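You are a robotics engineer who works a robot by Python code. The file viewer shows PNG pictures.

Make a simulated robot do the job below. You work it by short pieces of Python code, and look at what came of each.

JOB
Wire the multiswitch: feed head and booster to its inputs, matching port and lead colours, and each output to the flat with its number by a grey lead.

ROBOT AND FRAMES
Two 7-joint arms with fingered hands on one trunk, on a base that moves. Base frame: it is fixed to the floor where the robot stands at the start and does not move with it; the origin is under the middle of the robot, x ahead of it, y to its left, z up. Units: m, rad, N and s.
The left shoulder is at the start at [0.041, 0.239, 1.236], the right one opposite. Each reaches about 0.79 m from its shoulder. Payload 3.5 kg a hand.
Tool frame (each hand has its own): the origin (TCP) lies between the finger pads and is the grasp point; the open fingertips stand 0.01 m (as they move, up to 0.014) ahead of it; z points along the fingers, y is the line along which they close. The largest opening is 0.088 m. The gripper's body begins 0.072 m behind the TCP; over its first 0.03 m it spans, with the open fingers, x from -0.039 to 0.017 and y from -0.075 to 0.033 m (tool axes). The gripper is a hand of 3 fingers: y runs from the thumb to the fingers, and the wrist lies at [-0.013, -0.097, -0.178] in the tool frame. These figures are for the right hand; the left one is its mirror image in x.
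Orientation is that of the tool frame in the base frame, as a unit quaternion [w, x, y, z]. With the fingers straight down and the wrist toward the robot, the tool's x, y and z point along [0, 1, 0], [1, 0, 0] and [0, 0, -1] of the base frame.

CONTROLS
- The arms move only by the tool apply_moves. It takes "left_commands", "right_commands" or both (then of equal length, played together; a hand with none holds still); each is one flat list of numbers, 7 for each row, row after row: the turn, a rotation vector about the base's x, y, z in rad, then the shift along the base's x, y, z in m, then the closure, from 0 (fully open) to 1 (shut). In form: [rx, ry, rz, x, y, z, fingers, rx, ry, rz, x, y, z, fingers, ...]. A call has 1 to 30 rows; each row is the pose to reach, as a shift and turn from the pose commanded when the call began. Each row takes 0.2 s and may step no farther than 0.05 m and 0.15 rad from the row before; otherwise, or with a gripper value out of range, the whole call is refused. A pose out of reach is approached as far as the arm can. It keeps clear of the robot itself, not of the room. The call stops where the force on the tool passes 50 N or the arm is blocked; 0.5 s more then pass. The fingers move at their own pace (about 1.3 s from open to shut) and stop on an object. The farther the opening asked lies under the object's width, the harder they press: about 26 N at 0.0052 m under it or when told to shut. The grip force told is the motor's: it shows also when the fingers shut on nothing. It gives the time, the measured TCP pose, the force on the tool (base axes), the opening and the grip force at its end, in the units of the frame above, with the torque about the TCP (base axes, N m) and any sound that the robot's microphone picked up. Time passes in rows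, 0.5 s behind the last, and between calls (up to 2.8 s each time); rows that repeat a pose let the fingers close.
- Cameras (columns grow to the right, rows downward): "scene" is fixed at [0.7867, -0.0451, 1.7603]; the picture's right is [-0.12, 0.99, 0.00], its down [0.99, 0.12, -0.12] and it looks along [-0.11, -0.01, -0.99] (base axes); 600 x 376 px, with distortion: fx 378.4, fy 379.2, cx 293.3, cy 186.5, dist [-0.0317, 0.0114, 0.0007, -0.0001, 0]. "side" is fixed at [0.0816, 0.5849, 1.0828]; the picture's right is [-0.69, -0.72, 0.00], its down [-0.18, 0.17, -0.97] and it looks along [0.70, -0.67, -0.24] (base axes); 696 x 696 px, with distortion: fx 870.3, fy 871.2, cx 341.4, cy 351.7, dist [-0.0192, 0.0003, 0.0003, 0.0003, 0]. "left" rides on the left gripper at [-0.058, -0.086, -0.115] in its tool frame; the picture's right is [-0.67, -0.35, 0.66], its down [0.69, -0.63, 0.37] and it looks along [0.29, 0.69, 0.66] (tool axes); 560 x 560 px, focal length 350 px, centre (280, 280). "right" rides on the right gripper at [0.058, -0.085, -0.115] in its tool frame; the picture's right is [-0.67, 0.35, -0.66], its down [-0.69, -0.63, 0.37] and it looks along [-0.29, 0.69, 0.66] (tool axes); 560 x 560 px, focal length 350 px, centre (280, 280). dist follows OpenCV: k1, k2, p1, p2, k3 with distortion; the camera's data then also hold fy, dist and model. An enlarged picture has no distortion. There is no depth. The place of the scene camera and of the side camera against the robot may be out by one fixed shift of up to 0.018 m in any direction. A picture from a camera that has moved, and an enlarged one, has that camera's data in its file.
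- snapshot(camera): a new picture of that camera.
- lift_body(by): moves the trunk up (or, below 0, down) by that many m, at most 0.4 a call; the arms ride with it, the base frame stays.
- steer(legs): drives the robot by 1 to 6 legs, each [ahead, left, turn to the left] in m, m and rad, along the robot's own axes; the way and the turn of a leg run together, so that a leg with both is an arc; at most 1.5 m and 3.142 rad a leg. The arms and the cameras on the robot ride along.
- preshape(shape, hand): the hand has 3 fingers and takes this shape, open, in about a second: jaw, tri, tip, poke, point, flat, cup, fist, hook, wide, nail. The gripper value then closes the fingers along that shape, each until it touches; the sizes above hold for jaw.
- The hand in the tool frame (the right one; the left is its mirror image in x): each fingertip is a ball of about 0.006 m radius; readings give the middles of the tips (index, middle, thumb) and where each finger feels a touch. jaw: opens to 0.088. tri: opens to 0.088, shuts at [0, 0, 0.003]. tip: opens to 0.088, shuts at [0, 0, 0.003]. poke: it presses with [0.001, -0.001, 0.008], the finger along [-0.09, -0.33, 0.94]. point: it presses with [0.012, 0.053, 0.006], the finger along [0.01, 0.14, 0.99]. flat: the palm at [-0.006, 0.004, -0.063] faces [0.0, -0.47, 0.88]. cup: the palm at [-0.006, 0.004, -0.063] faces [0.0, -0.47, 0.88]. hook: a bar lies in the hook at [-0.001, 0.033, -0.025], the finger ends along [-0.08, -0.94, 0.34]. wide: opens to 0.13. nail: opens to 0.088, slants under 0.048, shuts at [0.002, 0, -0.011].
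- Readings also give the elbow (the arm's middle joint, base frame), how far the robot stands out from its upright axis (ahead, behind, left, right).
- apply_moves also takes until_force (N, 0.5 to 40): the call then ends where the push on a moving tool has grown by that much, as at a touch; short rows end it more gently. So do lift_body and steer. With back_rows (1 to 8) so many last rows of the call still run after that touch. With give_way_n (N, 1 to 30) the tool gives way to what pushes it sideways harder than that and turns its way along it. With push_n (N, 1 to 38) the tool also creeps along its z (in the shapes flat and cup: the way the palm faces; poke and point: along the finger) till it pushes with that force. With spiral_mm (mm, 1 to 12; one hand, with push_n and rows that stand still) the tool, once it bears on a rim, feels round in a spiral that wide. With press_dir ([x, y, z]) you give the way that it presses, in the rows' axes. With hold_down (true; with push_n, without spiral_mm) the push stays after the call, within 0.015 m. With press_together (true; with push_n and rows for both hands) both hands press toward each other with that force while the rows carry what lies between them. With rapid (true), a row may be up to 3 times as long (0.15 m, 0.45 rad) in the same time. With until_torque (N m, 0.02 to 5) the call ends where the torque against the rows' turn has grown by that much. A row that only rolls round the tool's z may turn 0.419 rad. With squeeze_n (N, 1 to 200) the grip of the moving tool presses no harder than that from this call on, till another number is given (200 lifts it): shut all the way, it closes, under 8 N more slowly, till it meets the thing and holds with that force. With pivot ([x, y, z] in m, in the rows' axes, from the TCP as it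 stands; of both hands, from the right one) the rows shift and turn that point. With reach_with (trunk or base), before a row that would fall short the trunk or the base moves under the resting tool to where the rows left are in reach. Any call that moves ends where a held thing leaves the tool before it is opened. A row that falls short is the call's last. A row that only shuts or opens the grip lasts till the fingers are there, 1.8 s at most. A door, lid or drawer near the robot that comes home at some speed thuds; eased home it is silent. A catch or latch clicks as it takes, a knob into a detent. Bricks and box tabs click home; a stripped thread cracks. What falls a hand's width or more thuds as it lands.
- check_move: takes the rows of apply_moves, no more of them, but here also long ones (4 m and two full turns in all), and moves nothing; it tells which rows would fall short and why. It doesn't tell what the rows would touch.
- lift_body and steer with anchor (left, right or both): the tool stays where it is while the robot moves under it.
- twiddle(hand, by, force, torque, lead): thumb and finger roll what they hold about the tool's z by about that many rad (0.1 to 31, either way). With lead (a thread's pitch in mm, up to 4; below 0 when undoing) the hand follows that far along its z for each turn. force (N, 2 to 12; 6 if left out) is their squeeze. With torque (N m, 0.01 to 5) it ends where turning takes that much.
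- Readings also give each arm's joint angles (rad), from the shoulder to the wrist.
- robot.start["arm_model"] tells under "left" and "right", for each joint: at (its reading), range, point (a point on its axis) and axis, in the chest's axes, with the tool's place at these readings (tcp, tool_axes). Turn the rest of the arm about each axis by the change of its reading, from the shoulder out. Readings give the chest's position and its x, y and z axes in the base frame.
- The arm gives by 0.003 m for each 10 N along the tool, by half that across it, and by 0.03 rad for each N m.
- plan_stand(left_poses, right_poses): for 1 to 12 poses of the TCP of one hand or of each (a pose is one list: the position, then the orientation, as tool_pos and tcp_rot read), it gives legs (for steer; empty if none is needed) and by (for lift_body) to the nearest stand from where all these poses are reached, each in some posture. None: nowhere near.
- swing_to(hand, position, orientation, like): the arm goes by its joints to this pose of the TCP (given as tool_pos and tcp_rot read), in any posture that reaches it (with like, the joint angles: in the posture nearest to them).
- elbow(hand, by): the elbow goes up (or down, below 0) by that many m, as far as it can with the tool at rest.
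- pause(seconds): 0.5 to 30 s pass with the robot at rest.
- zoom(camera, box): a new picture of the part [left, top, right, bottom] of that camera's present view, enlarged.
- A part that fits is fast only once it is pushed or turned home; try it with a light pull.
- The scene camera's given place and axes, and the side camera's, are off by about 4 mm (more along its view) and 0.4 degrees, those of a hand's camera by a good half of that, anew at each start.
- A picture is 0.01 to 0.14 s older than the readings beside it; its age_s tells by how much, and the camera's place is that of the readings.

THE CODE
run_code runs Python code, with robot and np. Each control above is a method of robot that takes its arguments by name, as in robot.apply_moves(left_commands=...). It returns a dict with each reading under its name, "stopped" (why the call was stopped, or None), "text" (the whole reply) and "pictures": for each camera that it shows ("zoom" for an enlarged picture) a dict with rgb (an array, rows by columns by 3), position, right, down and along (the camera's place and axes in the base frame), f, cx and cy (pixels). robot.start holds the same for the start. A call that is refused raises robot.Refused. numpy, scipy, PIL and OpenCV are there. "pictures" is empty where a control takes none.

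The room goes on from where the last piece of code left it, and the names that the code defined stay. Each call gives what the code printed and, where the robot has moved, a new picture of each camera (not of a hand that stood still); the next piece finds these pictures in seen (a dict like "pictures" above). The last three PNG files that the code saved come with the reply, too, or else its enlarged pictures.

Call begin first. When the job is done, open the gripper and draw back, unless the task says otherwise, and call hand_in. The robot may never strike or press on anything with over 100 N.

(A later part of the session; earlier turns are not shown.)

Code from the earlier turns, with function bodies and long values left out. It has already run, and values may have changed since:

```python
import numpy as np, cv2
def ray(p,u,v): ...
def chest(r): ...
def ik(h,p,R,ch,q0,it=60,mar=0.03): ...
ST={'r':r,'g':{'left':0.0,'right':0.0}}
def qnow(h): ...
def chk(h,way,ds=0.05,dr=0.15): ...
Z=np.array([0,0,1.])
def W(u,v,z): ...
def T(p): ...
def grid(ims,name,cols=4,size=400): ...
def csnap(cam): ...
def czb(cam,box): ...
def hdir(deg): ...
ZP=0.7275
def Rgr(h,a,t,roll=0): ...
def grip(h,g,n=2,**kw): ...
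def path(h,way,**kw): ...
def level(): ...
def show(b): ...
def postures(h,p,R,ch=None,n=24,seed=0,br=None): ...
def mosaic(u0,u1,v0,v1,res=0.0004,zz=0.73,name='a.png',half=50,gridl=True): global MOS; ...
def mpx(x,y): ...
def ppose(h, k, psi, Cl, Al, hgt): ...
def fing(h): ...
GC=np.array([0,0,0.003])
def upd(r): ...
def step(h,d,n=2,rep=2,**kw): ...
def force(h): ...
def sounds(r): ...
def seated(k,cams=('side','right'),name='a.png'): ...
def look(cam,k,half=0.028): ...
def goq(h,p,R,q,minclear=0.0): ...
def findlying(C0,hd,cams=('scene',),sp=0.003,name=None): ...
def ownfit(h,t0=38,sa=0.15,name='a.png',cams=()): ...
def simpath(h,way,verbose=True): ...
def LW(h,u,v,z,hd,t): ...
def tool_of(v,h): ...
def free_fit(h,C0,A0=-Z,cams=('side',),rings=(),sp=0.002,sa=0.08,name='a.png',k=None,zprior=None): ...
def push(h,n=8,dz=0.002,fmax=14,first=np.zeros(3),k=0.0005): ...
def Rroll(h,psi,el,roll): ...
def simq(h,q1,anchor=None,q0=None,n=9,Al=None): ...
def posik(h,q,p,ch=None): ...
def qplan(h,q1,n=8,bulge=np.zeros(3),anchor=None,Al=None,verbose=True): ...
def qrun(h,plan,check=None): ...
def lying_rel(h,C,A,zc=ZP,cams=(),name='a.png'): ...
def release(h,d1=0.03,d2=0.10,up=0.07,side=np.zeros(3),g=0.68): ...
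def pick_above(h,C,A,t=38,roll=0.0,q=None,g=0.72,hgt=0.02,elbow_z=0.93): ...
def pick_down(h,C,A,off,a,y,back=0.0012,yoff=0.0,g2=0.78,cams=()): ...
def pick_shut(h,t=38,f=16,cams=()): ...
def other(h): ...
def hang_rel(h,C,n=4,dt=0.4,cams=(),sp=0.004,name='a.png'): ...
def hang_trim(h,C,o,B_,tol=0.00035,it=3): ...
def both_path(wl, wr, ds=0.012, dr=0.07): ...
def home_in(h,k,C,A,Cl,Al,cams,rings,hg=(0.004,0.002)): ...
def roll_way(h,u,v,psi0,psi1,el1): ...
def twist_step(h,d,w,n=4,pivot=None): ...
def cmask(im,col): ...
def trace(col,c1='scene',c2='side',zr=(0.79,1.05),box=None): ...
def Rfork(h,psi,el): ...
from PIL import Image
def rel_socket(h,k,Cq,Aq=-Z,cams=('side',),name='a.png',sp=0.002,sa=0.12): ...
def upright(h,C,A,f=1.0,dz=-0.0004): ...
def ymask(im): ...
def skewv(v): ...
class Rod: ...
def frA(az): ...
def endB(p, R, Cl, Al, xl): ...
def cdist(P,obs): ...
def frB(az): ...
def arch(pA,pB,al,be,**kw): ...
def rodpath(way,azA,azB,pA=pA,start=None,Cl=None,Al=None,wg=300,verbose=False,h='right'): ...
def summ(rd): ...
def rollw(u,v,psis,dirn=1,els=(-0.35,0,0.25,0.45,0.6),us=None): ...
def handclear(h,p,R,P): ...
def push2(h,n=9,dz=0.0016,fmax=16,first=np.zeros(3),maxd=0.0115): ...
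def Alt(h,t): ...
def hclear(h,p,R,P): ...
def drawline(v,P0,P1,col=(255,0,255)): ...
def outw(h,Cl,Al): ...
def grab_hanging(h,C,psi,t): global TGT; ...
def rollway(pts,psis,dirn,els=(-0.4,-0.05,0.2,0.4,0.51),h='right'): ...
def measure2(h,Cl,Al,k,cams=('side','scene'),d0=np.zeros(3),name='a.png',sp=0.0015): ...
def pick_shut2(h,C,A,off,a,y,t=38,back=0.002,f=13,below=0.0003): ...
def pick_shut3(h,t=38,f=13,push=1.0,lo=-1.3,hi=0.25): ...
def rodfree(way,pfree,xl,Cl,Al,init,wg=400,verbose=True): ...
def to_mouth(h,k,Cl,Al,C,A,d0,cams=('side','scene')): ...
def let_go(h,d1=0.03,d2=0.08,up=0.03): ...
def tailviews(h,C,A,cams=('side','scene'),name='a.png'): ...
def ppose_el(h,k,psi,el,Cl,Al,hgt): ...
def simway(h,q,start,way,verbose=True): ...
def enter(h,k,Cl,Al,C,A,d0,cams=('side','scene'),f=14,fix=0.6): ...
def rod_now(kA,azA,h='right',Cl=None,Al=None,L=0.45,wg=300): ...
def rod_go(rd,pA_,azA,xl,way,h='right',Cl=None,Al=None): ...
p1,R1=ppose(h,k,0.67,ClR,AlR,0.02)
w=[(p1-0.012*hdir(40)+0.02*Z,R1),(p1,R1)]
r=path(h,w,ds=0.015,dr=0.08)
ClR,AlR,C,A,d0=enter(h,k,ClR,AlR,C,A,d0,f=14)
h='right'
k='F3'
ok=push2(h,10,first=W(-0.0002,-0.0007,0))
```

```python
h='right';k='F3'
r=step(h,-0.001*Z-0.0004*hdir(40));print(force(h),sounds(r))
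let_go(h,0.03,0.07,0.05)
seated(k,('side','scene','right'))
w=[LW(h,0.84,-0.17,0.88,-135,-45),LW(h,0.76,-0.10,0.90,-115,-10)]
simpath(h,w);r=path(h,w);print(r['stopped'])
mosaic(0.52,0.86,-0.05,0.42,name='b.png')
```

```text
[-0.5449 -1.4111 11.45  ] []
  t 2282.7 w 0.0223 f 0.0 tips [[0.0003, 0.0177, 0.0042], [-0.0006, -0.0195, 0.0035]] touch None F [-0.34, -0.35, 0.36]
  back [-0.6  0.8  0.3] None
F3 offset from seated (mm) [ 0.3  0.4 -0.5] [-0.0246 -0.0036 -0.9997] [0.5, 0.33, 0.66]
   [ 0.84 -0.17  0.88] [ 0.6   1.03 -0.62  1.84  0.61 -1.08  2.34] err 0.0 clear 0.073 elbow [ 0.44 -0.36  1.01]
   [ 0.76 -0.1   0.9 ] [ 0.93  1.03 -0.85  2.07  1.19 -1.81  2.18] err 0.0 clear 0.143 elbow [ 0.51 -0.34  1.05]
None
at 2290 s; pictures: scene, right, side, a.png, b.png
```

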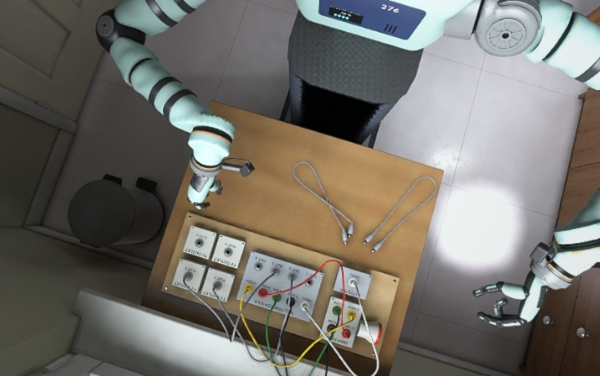

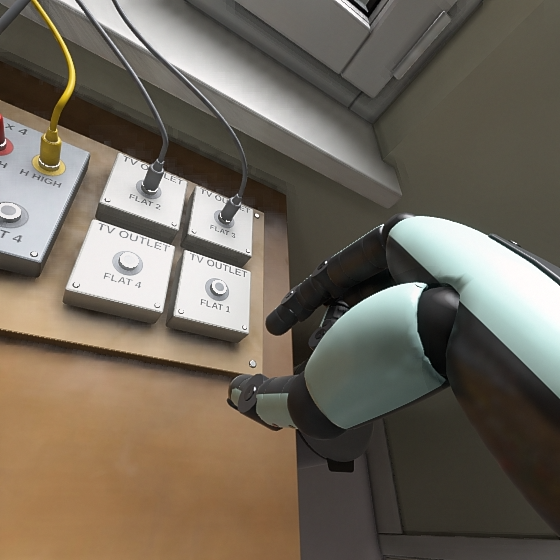

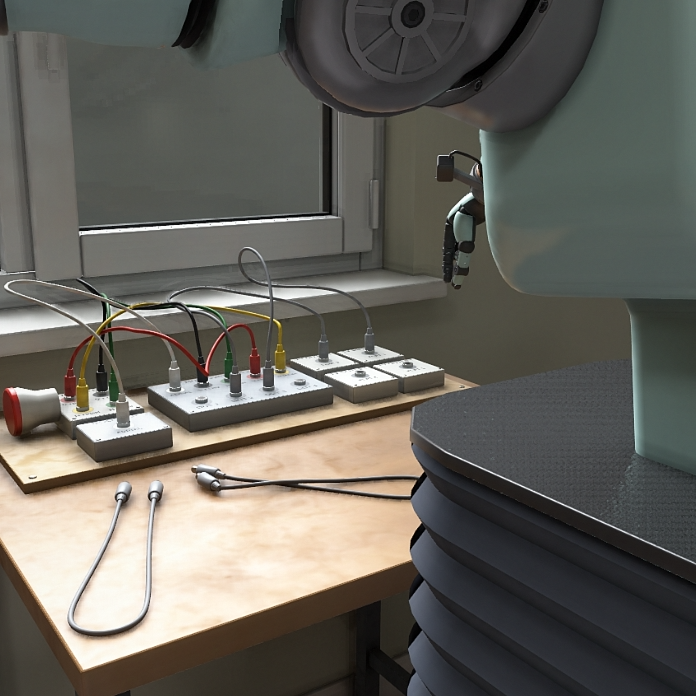

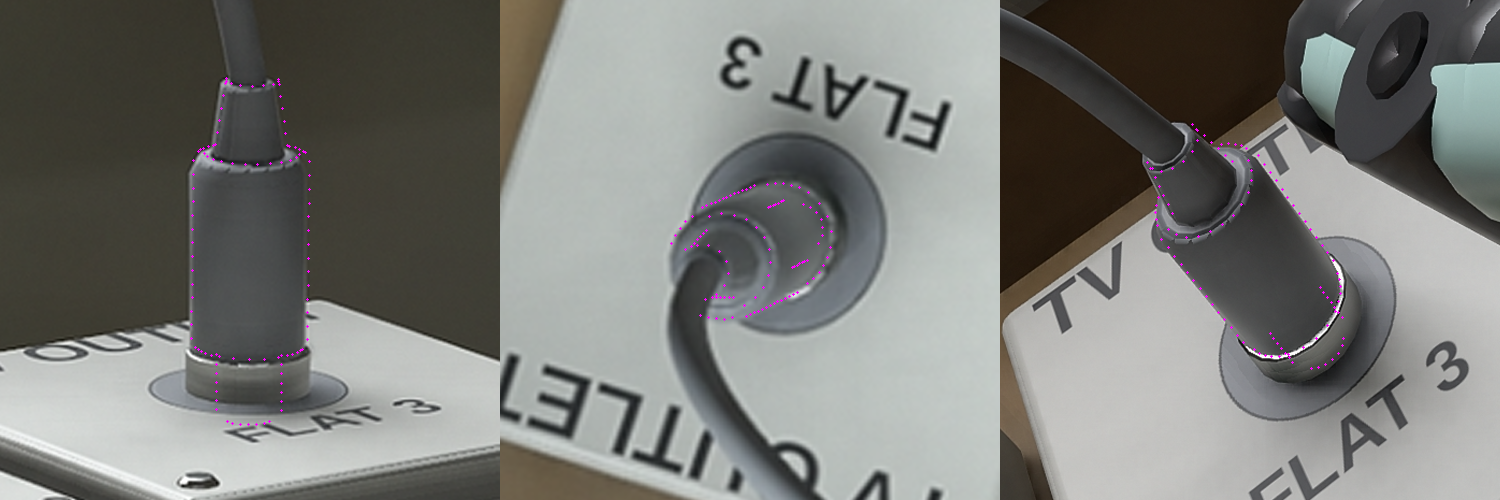

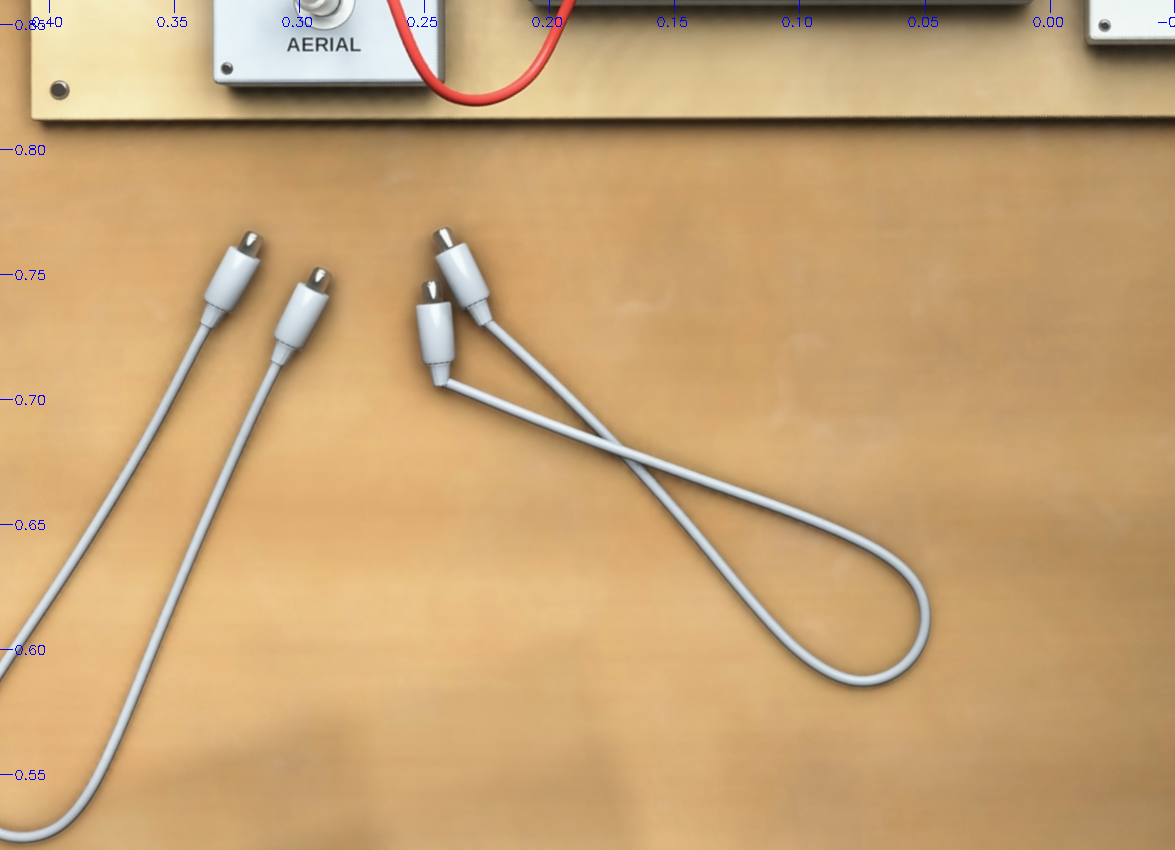

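```python
h='right'
PL={}
for nm,(x,y_,hd) in dict(c=(462,272,27),d=(436,332,3),e=(303,316,-27),f=(233,279,-27)).items():
    C,A,vw=findlying(mpx(x,y_),hd);PL[nm]=(C,A)
    for t in (30,38):
        Rg=Rgr(h,A,np.radians(t));pg=C-Rg@GC
        ps=postures(h,pg,Rg,n=30)
        print(nm,t,len(ps));[print('    ',show(b_)) for b_ in ps[:2]]
```

```text
lying [0.7498 0.2353 0.7275] 26.3 [0.7]
c 30 21
     0.05 q=[ 1.06  0.18 -1.14  1.03 -1.9   0.76  1.46] elbow=[ 0.56 -0.11  0.97]
     0.05 q=[ 1.05  0.18 -1.11  1.04 -1.94  0.79  1.45] elbow=[ 0.55 -0.11  0.96]
c 38 20
     0.04 q=[ 0.96  0.2  -1.07  1.13 -2.04  0.68  1.45] elbow=[ 0.54 -0.12  0.95]
     0.05 q=[ 0.89  0.15 -0.93  1.13 -2.17  0.79  1.37] elbow=[ 0.52 -0.12  0.93]
  lying [0.7271 0.246  0.7275] 4.6 [0.67]
d 30 20
     0.05 q=[ 1.03  0.2  -1.26  1.27  0.84 -0.71 -0.24] elbow=[ 0.55 -0.12  0.96]
     0.07 q=[ 0.88  0.13 -1.04  1.27  0.83 -0.83 -0.44] elbow=[ 0.52 -0.11  0.93]
d 38 19
     0.05 q=[ 0.96  0.2  -1.26  1.33  0.55 -0.69 -0.14] elbow=[ 0.54 -0.12  0.94]
     0.09 q=[ 1.26  0.24 -1.65  1.33  0.38 -0.57  0.45] elbow=[ 0.58 -0.11  1.01]
  lying [0.7339 0.3002 0.7274] -26.5 [0.7]
e 30 26
     0.54 q=[ 1.24 -0.12 -1.5   0.94  0.56 -0.98  0.82] elbow=[ 0.55 -0.01  1.  ]
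     0.55 q=[ 1.33 -0.12 -1.64  0.95  0.63 -0.95  0.93] elbow=[ 0.56 -0.    1.01]
e 38 26
     0.68 q=[ 1.25 -0.17 -1.58  0.92  0.46 -1.07  0.92] elbow=[0.54 0.   0.99]
     0.71 q=[ 1.33 -0.17 -1.7   0.92  0.54 -1.05  1.01] elbow=[0.55 0.01 1.01]
  lying [0.7486 0.328  0.7275] -27.9 [0.74]
f 30 18
     1.19 q=[ 1.3  -0.31 -1.51  0.6   0.61 -0.83  0.72] elbow=[0.52 0.04 1.01]
     1.21 q=[ 1.36 -0.31 -1.64  0.6   0.71 -0.8   0.79] elbow=[0.53 0.04 1.02]
f 38 17
     1.50 q=[ 1.3  -0.36 -1.59  0.55  0.5  -0.89  0.83] elbow=[0.51 0.05 1.01]
     1.50 q=[ 1.19 -0.37 -1.35  0.55  0.29 -0.91  0.71] elbow=[0.5  0.05 0.99]
at 2290 s; pictures: 3664_zoom.png, 3666_zoom.png, 3668_zoom.png
```

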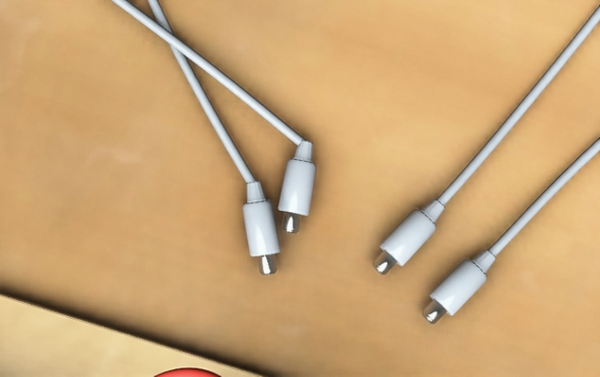

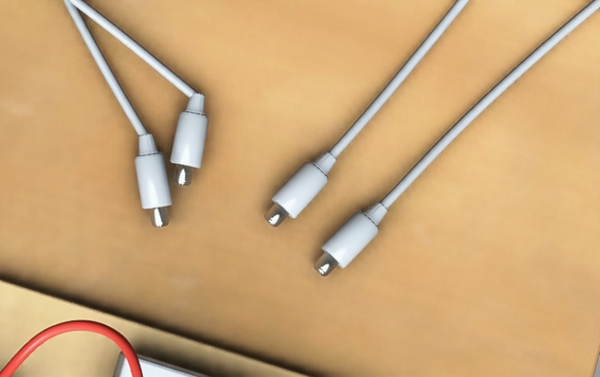

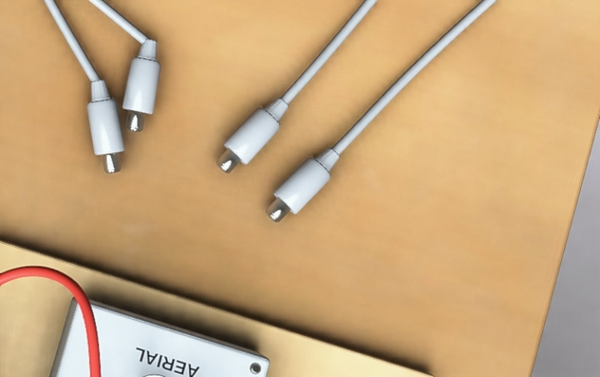

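```python
h='right'
C,A=PL['e'];Rg=Rgr(h,A,np.radians(38));pg=C-Rg@GC
q=np.array([1.33,-0.17,-1.7,0.92,0.54,-1.05,1.01])
pp,Rp=LW(h,0.73,0.2,0.86,-35,38)
q1,e=ik(h,pp,Rp,chest(ST['r']),np.array([1.5,0.3,-1.7,1.6,0.6,-1.3,1.2]));print(q1,e);simq(h,q1,n=7)
w=[(pg+0.05*Z,Rg),(pg+0.02*Z,Rg)]
simway(h,q1,(pp,Rp),w+[(pg,Rg)])
grip(h,0.74,2)
goq(h,pp,Rp,q1)
print(chk(h,w+[(pg,Rg)])['text'][:200])
r=path(h,w,ds=0.02);upd(robot.pause(seconds=0.5));print('  q',np.round(qnow(h),2),'F',np.round(force(h),1),level())
C2,A2,off,a,y=lying_rel(h,C,A,C[2],cams=('side',))
```

```text
[ 1.5347  0.281  -1.5856  1.6803  0.8855 -1.5717  1.2877] 0.00010670519534209875
  0.00 [ 0.76 -0.1   0.9 ] fingers [ 0.08  0.15 -0.99] tail [0.26 0.57 0.78] dist 0.000 clear 0.15
  0.17 [ 0.76 -0.04  0.89] fingers [ 0.04  0.09 -0.99] tail [0.14 0.67 0.73] dist 0.000 clear 0.13
  0.33 [0.76 0.01 0.88] fingers [ 0.04  0.   -1.  ] tail [-0.03  0.75  0.66] dist 0.000 clear 0.12
  0.50 [0.76 0.07 0.87] fingers [ 0.09 -0.1  -0.99] tail [-0.23  0.79  0.56] dist 0.000 clear 0.11
  0.67 [0.75 0.12 0.87] fingers [ 0.19 -0.21 -0.96] tail [-0.44  0.79  0.43] dist 0.000 clear 0.11
  0.83 [0.74 0.16 0.86] fingers [ 0.33 -0.3  -0.89] tail [-0.65  0.71  0.26] dist 0.000 clear 0.10
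  1.00 [0.73 0.2  0.86] fingers [ 0.5  -0.35 -0.79] tail [-0.82  0.57  0.06] dist 0.000 clear 0.10
   [0.73 0.3  0.78] [ 1.47 -0.09 -1.69  1.12  0.69 -1.16  1.07] err 0.0 clear 0.023 elbow [ 0.57 -0.    1.05] red [0.127 0.207 0.133]
   [0.73 0.3  0.75] [ 1.42 -0.14 -1.74  1.01  0.63 -1.09  1.07] err 0.0 clear -0.007 elbow [0.56 0.01 1.03] red [0.141 0.211 0.132]
   [0.73 0.3  0.73] [ 1.38 -0.18 -1.77  0.92  0.59 -1.03  1.07] err 0.0 clear -0.027 elbow [0.55 0.01 1.02] red [0.148 0.216 0.134]
every row is in reach
right fingertips at the last pose, as now bent (base frame): [[0.788, 0.177, 0.727], [0.759, 0.173, 0.766], [0.766, 0.149, 0.727]]
  q [ 1.32 -0.13 -1.61  1.01  0.54 -1.13  0.97] F [-0.4 -0.   0.1] -0.08550000000000013
  plug [0.7324 0.2995 0.727 ] head -26.0 [0.67, 0.34] | along -1.5, toward index -1.7, below 16.6 yaw err 0.7
at 2295 s; pictures: scene, right, side, a.png
```

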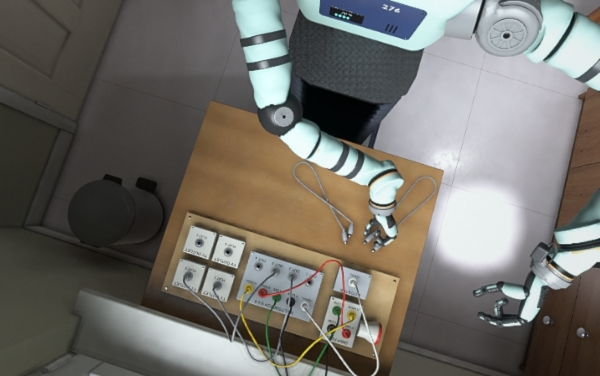

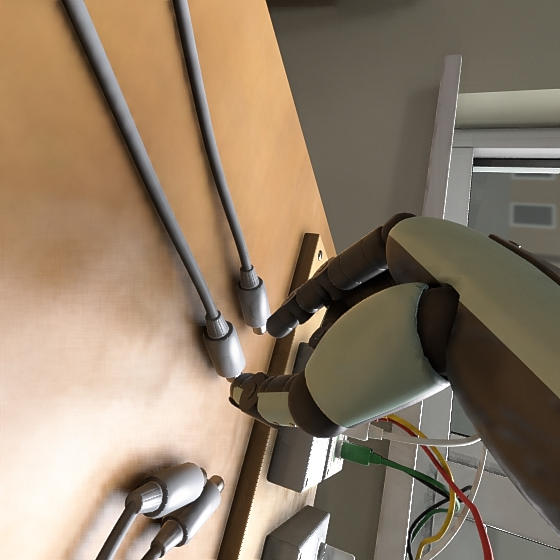

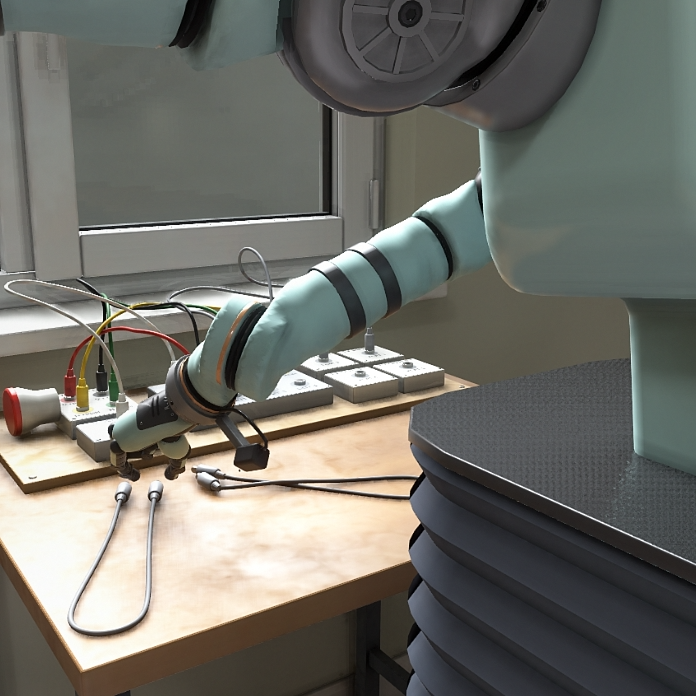

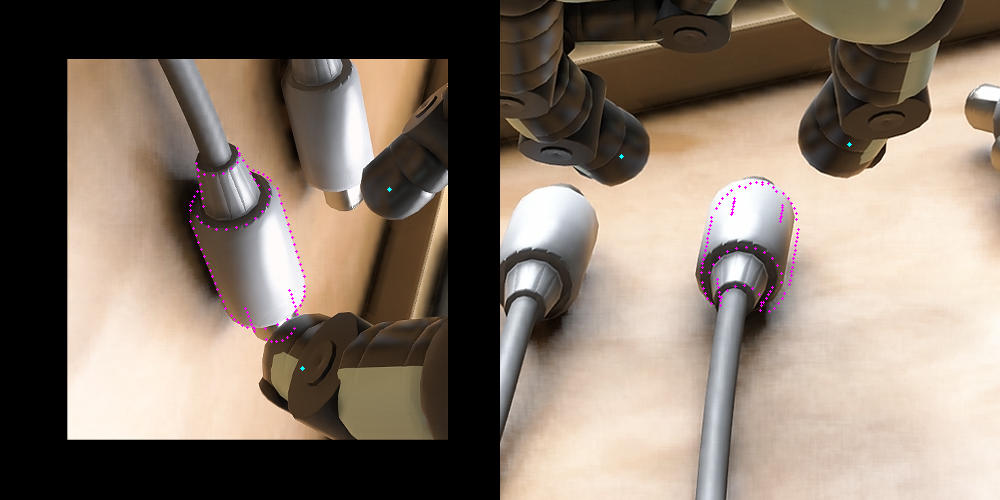

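```python
h='right'
grip(h,0.78,3)
C2,A2,off,a,y=pick_down(h,C2,A2,off,a,y,back=0.0015,yoff=0.0005)
fing(h)
if abs(off@a)<0.0035 and abs(off@y)<0.004 and off[2]>-0.001:
    ClR,AlR,C,A,ok=pick_shut3(h,t=38,f=14,lo=-1.7);print(ok)
```

```text
down: stopped in row 10 (right hand) None [-0.5 -0.1 -0.1]
  plug [0.7314 0.2992 0.7272] head -29.6 [0.55] | along 1.6, toward index 0.6, below -1.0 yaw err -3.0
  t 2300.1 w 0.02 f 0.1 tips [[0.0001, 0.0156, 0.0029], [-0.0006, -0.0171, 0.0034]] touch None F [-0.05, -0.32, 0.01]
  t 2302.1 w 0.008 f 6.0 tips [[0.0002, 0.011, 0.0042], [-0.0001, -0.0105, 0.0029]] touch [[0.0013, 0.0082, 0.0055], None, [0.0015, -0.0069, 0.0042]] F [-0.29, 0.14, 1.17]
  Cl [-0.001   0.0004  0.0035] Al [-0.7881 -0.0305  0.6147] tilt 38.0 axis [ 0.8797 -0.4756 -0.0024] [0.87]
  rel. to GC: outward -0.2 mm, toward pin 1.1 mm
  t 2304.5 w 0.0059 f 5.8 tips [[0.001, 0.0095, 0.004], [0.0035, -0.0114, 0.0029]] touch [[0.0019, 0.0063, 0.0041], None, [0.0039, -0.0068, 0.004]] F [0.02, 0.12, 0.3]
  Cl [0.0022 0.0002 0.0031] Al [-0.677  -0.0712  0.7325] tilt 47.3 axis [ 0.8472 -0.5055 -0.1632] [0.65]
  rel. to GC: outward 1.7 mm, toward pin -1.4 mm
True
at 2305 s; pictures: scene, right, side, b.png, a.png
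```

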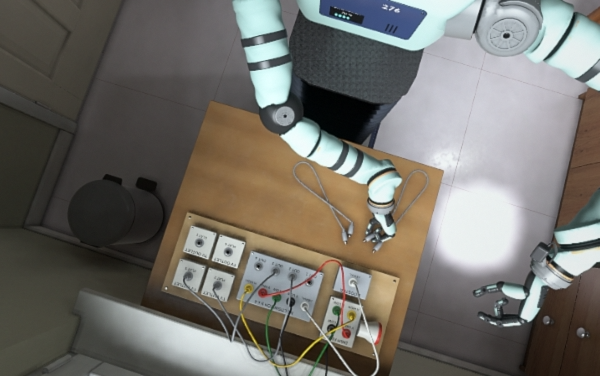

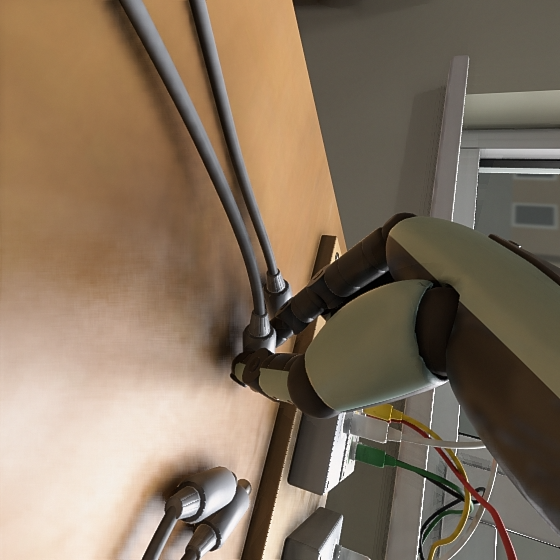

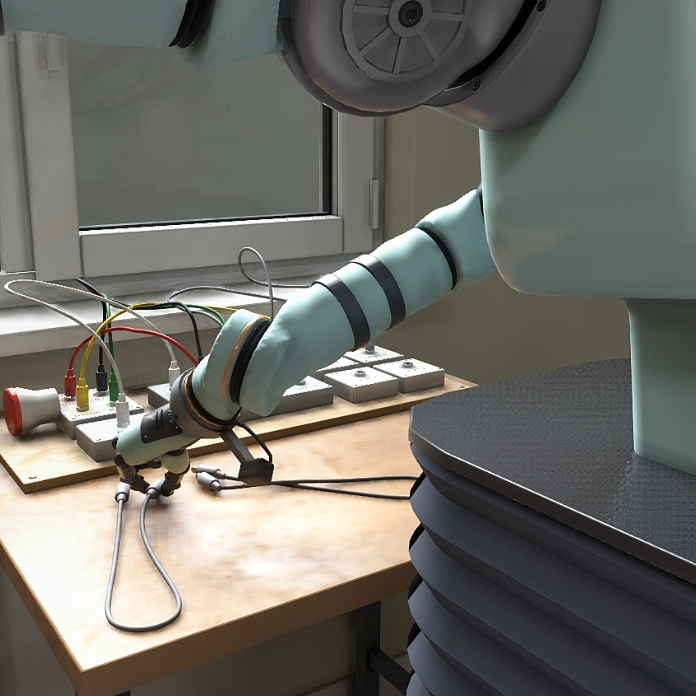

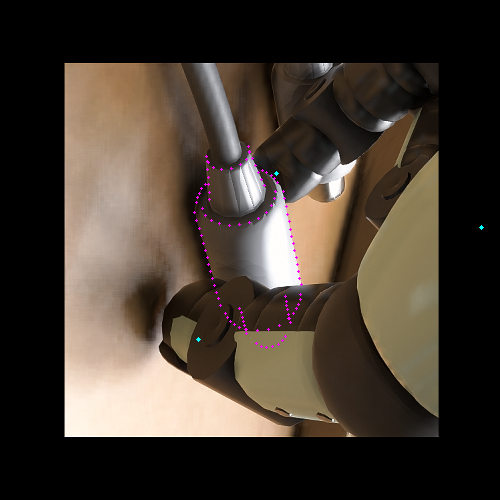

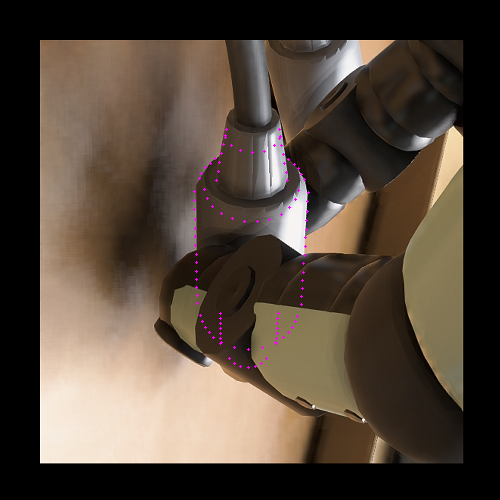

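```python
h='right'
step(h,-0.004*Z,n=2,rep=1);grip(h,0.76,4);step(h,0.018*Z,n=3);upd(robot.pause(seconds=0.5));fing(h)
C2,A2,off,a,y=lying_rel(h,C2,A2,ZP,cams=('side',))
```

```text
t 2309.1 w 0.0221 f 0.1 tips [[0.0001, 0.0167, 0.0033], [-0.0001, -0.0171, 0.0016]] touch None F [0.0, 0.06, -0.09]
  plug [0.7333 0.3002 0.7276] head -27.8 [0.6, 0.55] | along 2.5, toward index -0.3, below 18.3 yaw err -1.1
at 2309 s; pictures: scene, right, side, a.png
```

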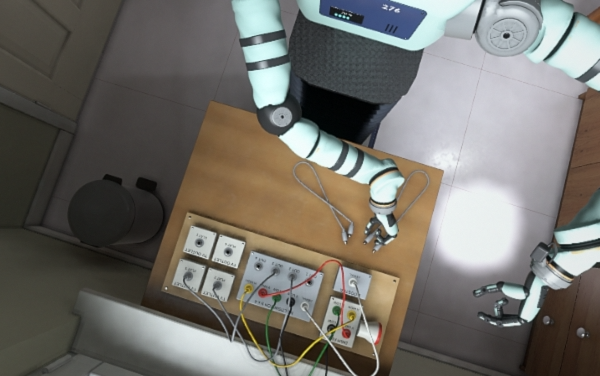

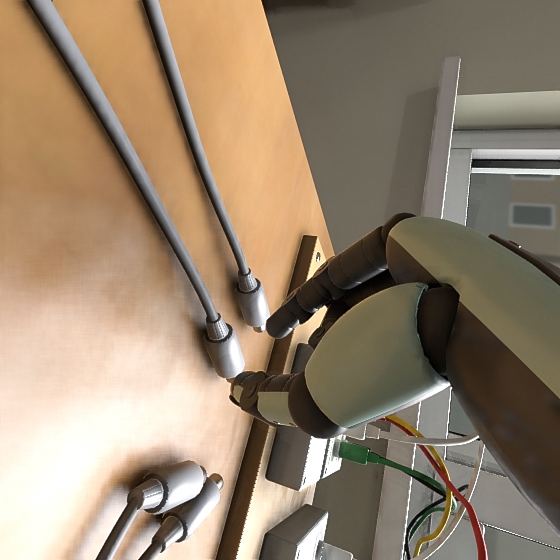

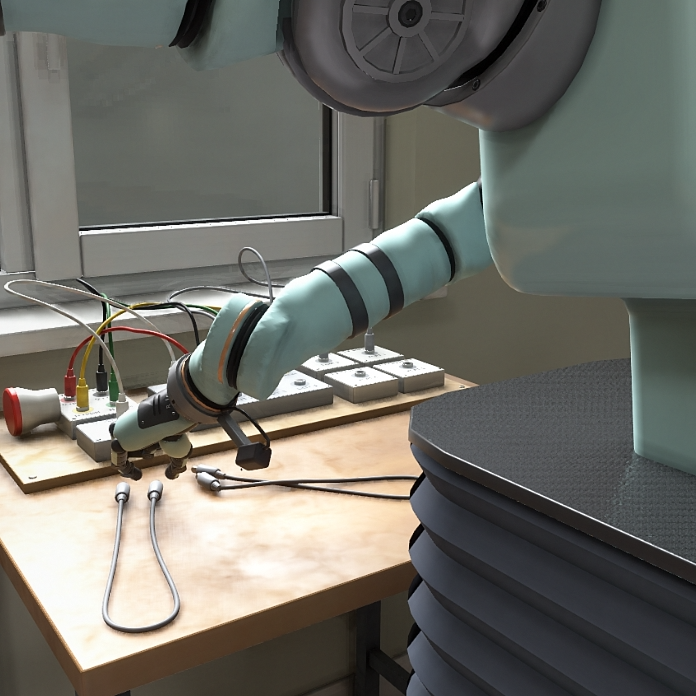

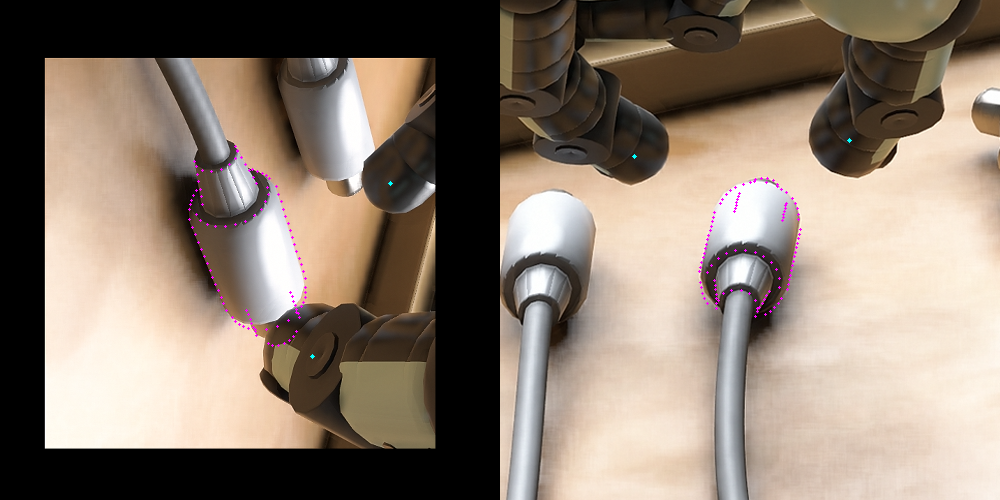

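```python
h='right'
grip(h,0.78,2)
C2,A2,off,a,y=pick_down(h,C2,A2,off,a,y,back=0.0005,yoff=0.0005)
fing(h)
if abs(off@a)<0.0035 and abs(off@y)<0.004 and off[2]>-0.001:
    ClR,AlR,C,A,ok=pick_shut3(h,t=38,f=14,lo=-1.7,hi=-0.45,push=1.8);print(ok)
```

```text
down: stopped in row 10 (right hand) [None, None, [0.0033, -0.0183, 0.0116]] [0.2 0.6 0.6]
  plug [0.7307 0.2994 0.7271] head -30.0 [0.57] | along -1.7, toward index 0.8, below -1.8 yaw err -3.3
  t 2313.9 w 0.0183 f 0.0 tips [[0.0001, 0.0161, 0.0041], [-0.0009, -0.0161, 0.0012]] touch [[0.0026, 0.0182, 0.0109], None, None] F [-0.15, 0.12, 0.49]
  t 2316.2 w 0.0124 f 5.9 tips [[0.0015, 0.0102, 0.0029], [-0.0006, -0.0117, 0.002]] touch [[0.0007, 0.0083, 0.0049], None, [-0.0002, -0.0078, 0.003]] F [-0.22, -0.23, 1.85]
  Cl [ 0.0001 -0.0003  0.0016] Al [-0.8157 -0.0381  0.5772] tilt 35.3 axis [ 0.8747 -0.4826  0.0444] [0.9]
  rel. to GC: outward -1.1 mm, toward pin -0.9 mm
  t 2318.4 w 0.0104 f 5.9 tips [[-0.0004, 0.0108, 0.004], [-0.0006, -0.0117, 0.002]] touch [[-0.0003, 0.0061, 0.0031], None, [-0.0001, -0.0069, 0.0013]] F [-0.14, 0.02, 0.1]
  Cl [ 0.0001 -0.0002  0.0015] Al [-0.8175 -0.0384  0.5746] tilt 35.1 axis [ 0.8745 -0.4827  0.0474] [0.93]
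  rel. to GC: outward -1.1 mm, toward pin -0.9 mm
True
at 2318 s; pictures: scene, right, side, b.png, a.png
```

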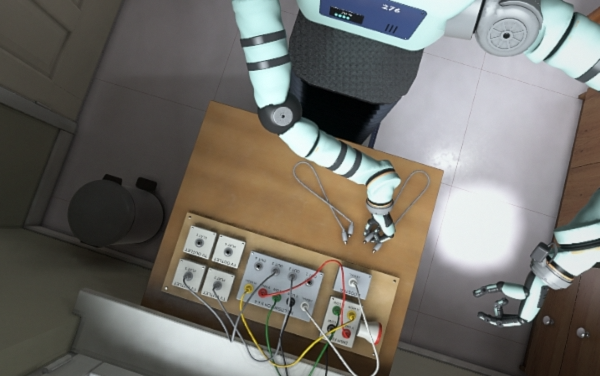

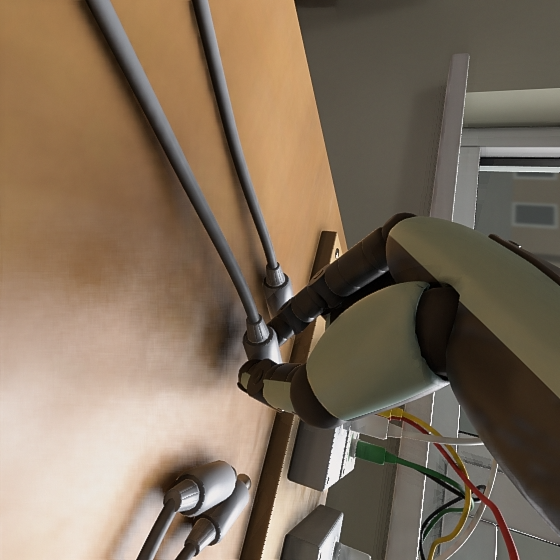

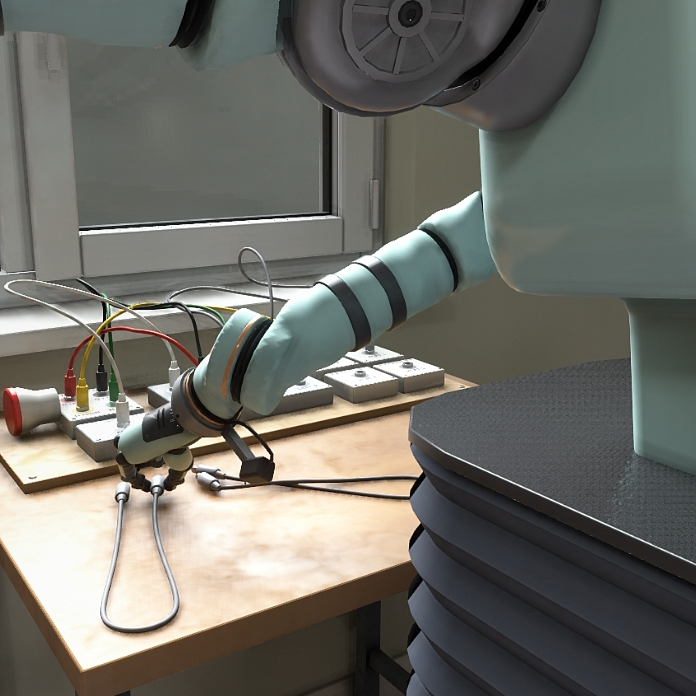

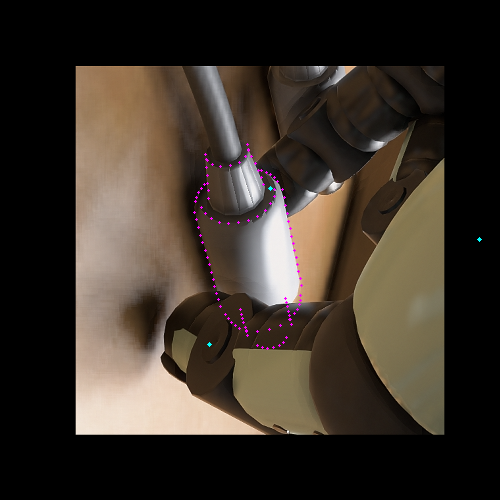

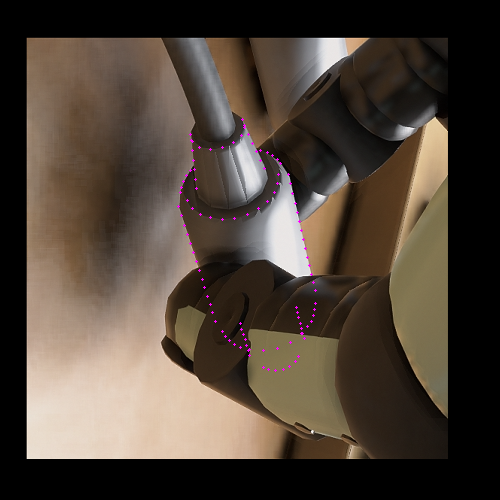

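```python
h='right'
r=path(h,[LW(h,0.732,0.298,0.745,-26,42)],ds=0.01,dr=0.06)
grip(h,1.0,2,squeeze_n=22);fing(h)
way=[LW(h,0.732,0.296,0.78,-26,56),LW(h,0.73,0.29,0.86,-22,85),LW(h,0.73,0.28,0.98,-18,110),LW(h,0.73,0.27,1.12,-14,122),LW(h,0.735,0.28,1.20,-12,125),LW(h,0.735,0.28,1.255,-12,125)]
way2=[LW(h,0.73,0.1,1.255,10,125),LW(h,0.71,-0.07,1.25,35,125),LW(h,0.71,-0.07,1.225,35,125),LW(h,0.725,-0.03,1.18,25,122)]
simpath(h,way+way2);print(chk(h,way+way2)['text'][:300])
r=path(h,way[:4],ds=0.015,dr=0.08);print(r['stopped'],force(h),qnow(h));fing(h)
out=ownfit(h,35);ClR,AlR=out[:2]
```

```text
t 2319.7 w 0.011 f 9.6 tips [[0.0007, 0.0084, 0.0038], [-0.0006, -0.0117, 0.002]] touch [[-0.0002, 0.0066, 0.0027], None, [-0.0001, -0.0071, 0.0022]] F [0.11, -0.1, -0.18]
   [0.73 0.3  0.78] [ 1.29 -0.17 -1.64  1.06  0.38 -1.41  1.03] err 0.0 clear 0.023 elbow [0.55 0.01 1.  ]
   [0.73 0.29 0.86] [ 1.34 -0.16 -1.74  1.19  0.22 -1.77  1.02] err 0.0 clear 0.044 elbow [0.55 0.01 1.01]
   [0.73 0.28 0.98] [ 1.51 -0.03 -1.77  1.43  0.13 -2.    0.89] err 0.0 clear 0.119 elbow [ 0.58 -0.01  1.06]
   [0.73 0.27 1.12] [ 1.78  0.17 -1.7   1.71  0.16 -1.99  0.75] err 0.0 clear 0.242 elbow [ 0.61 -0.04  1.16]
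   [0.74 0.28 1.2 ] [ 1.95  0.24 -1.64  1.74  0.21 -1.87  0.68] err 0.0 clear 0.313 elbow [ 0.61 -0.04  1.22]
   [0.74 0.28 1.25] [ 2.06  0.3  -1.57  1.76  0.29 -1.79  0.62] err 0.0 clear 0.368 elbow [ 0.6  -0.05  1.26]
   [0.73 0.1  1.25] [ 2.07  1.08 -1.87  2.3  -0.44 -1.32  0.98] err 0.0 clear 0.368 elbow [ 0.55 -0.27  1.29]
   [ 0.71 -0.07  1.25] [ 1.99  1.66 -2.04  2.11 -1.69 -1.26  2.2 ] err 0.0001 clear 0.363 elbow [ 0.42 -0.39  1.26]
   [ 0.71 -0.07  1.23] [ 1.94  1.63 -2.06  2.1  -1.68 -1.32  2.16] err 0.0 clear 0.338 elbow [ 0.43 -0.39  1.26]
   [ 0.73 -0.03  1.18] [ 1.86  1.49 -2.06  2.21 -1.41 -1.2   1.7 ] err 0.0 clear 0.301 elbow [ 0.47 -0.37  1.25]
every row is in reach
right fingertips at the last pose, as now bent (base frame): [[0.709, -0.15, 1.18], [0.665, -0.173, 1.16], [0.713, -0.171, 1.181]]
None [-1.3231 -0.5471 -0.5   ] [ 1.587  0.176 -1.531  1.714 -0.086 -1.824  0.483]
  t 2326.5 w 0.0086 f 10.4 tips [[0.0007, 0.0084, 0.0038], [-0.0001, -0.0114, 0.0017]] touch [[-0.0002, 0.0064, 0.0032], None, [0.0001, -0.007, 0.0028]] F [-1.4, -0.3, -0.5]
  Cl [ 0.0004 -0.0006  0.0019] Al [-0.8089 -0.029   0.5872] tilt 36.0 axis [ 0.0667 -0.0452  0.9968] [0.76]
  rel. to GC: outward -0.7 mm, toward pin -0.9 mm
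at 2327 s; pictures: scene, right, side, a.png
```

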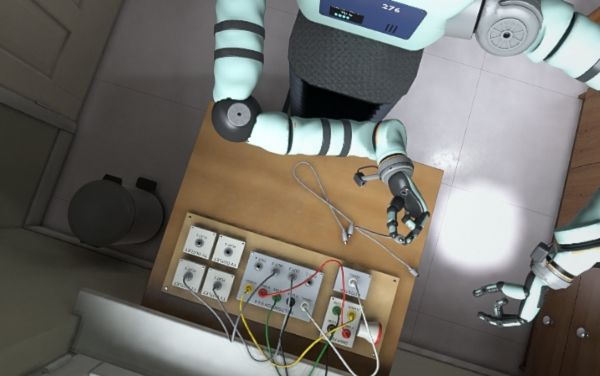

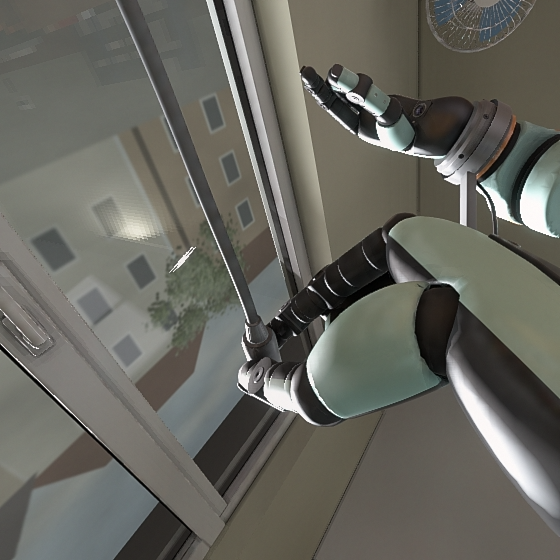

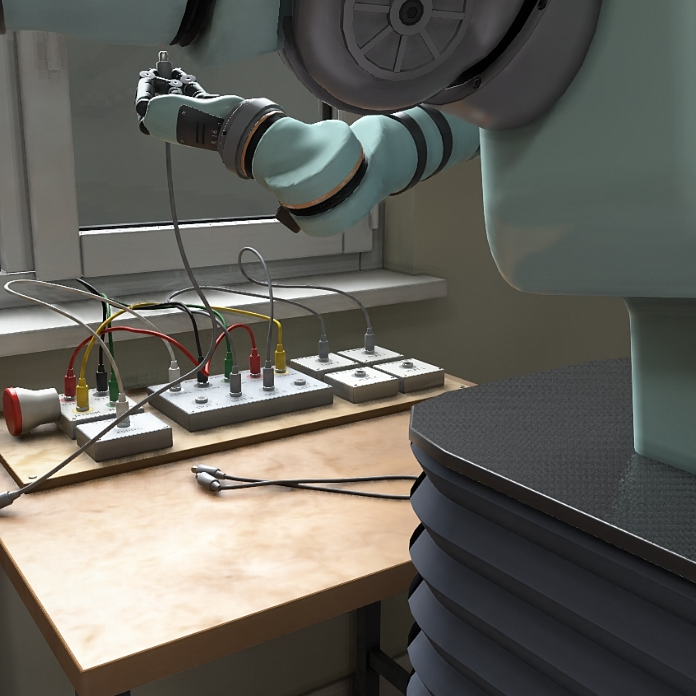

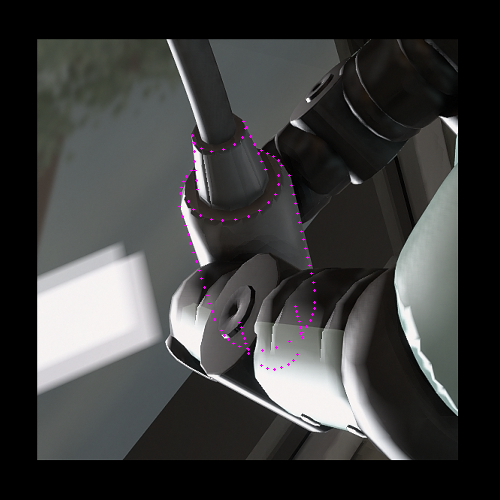

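```python
h='right'
r=path(h,way[4:],ds=0.008,dr=0.08);print(r['stopped'],force(h),qnow(h));upd(robot.pause(seconds=1.0));fing(h)
```

```text
None [-0.5015  0.5182 -0.8   ] [ 1.859  0.283 -1.37   1.766  0.106 -1.691  0.339]
  t 2332.4 w 0.0088 f 10.0 tips [[-0.0001, 0.0099, 0.0023], [-0.0001, -0.0114, 0.0017]] touch [[-0.0004, 0.0051, 0.0036], None, [-0.0005, -0.0072, 0.002]] F [-0.12, 0.24, -0.21]
at 2332 s; pictures: scene, right, side
```

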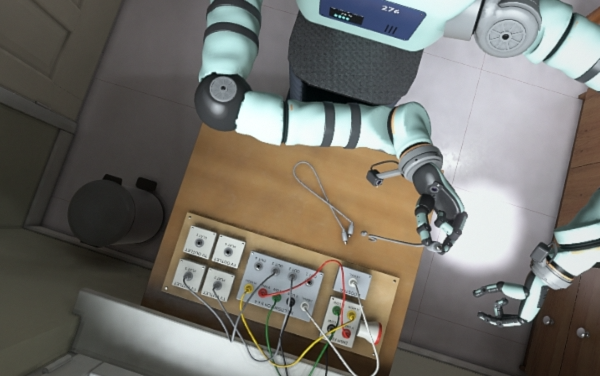

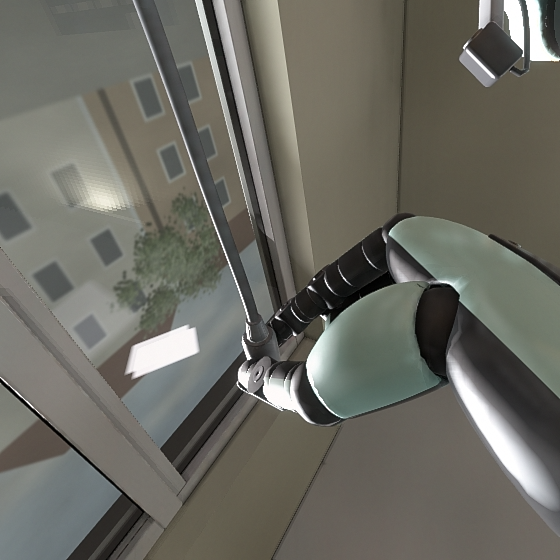

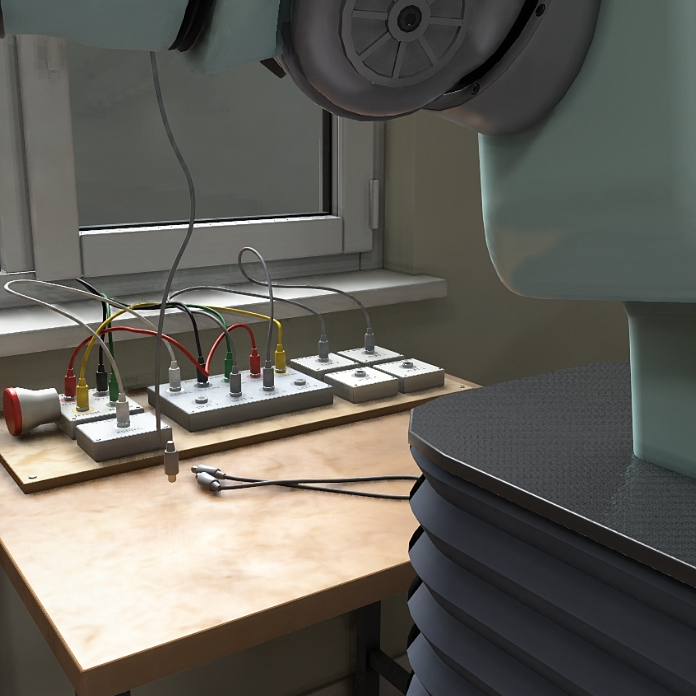

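```python
h='right'
way2=[LW(h,0.735,0.27,1.27,-12,125),LW(h,0.73,0.1,1.27,10,125),LW(h,0.705,-0.07,1.26,35,125)]
r=path(h,way2,ds=0.012,dr=0.06);print(r['stopped'],force(h),qnow(h));upd(robot.pause(seconds=1.0));fing(h)
way3=[LW(h,0.705,-0.07,1.228,35,125),LW(h,0.705,-0.04,1.195,30,125),LW(h,0.715,-0.02,1.15,18,122)]
r=path(h,way3,ds=0.008,dr=0.06);print(r['stopped'],force(h),qnow(h))
```

```text
None [-1.0197  0.0167 -0.3   ] [ 1.461  1.702 -1.377  2.138 -1.815 -1.077  2.238]
  t 2344.4 w 0.0092 f 9.8 tips [[0.0002, 0.0087, 0.0033], [-0.0004, -0.0113, 0.0018]] touch [[-0.0005, 0.0063, 0.003], None, [0.0001, -0.0069, 0.0025]] F [-0.03, 0.16, -0.63]
None [ 0.2327 -0.1607  0.1   ] [ 1.267  1.466 -1.454  2.306 -1.375 -0.953  1.318]
at 2349 s; pictures: scene, right, side
```

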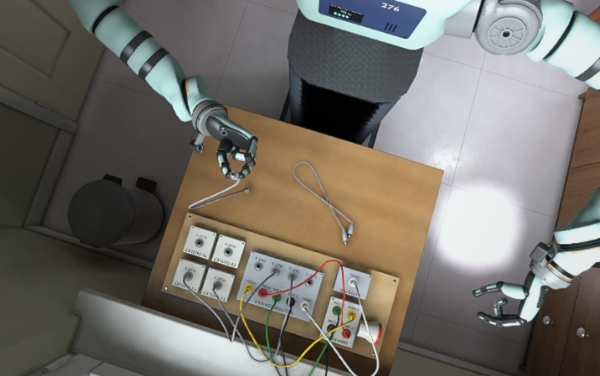

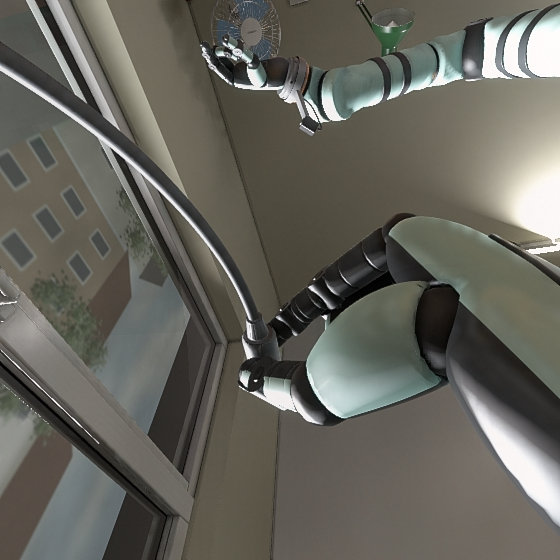

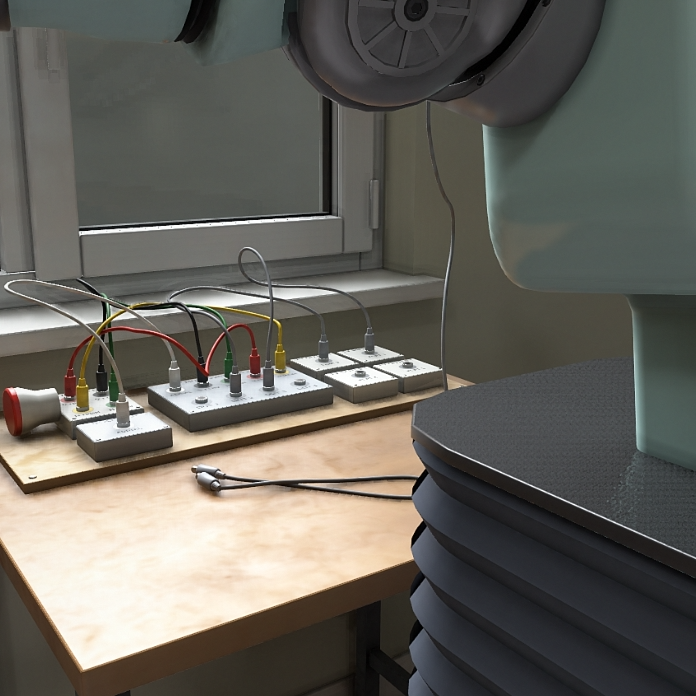

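```python
v=czb('scene',[180,150,290,220]);Image.fromarray(v['rgb']).resize((1200,int(1200*v['rgb'].shape[0]/v['rgb'].shape[1]))).save('a.png')
sc=csnap('scene');o,d=ray(sc,246,190);print(T(o+d*(0.74-o[2])/d[2]))
out=ownfit(h,35,name='b.png');ClR,AlR=out[:2]
```

```text
[ 0.7102 -0.0569  0.74  ]
  Cl [ 0.0011 -0.001   0.0005] Al [-0.811  -0.0425  0.5835] tilt 35.7 axis [ 0.0786 -0.0223  0.9967] [0.76]
  rel. to GC: outward -1.4 mm, toward pin -2.3 mm
at 2350 s; pictures: a.png, b.png
```

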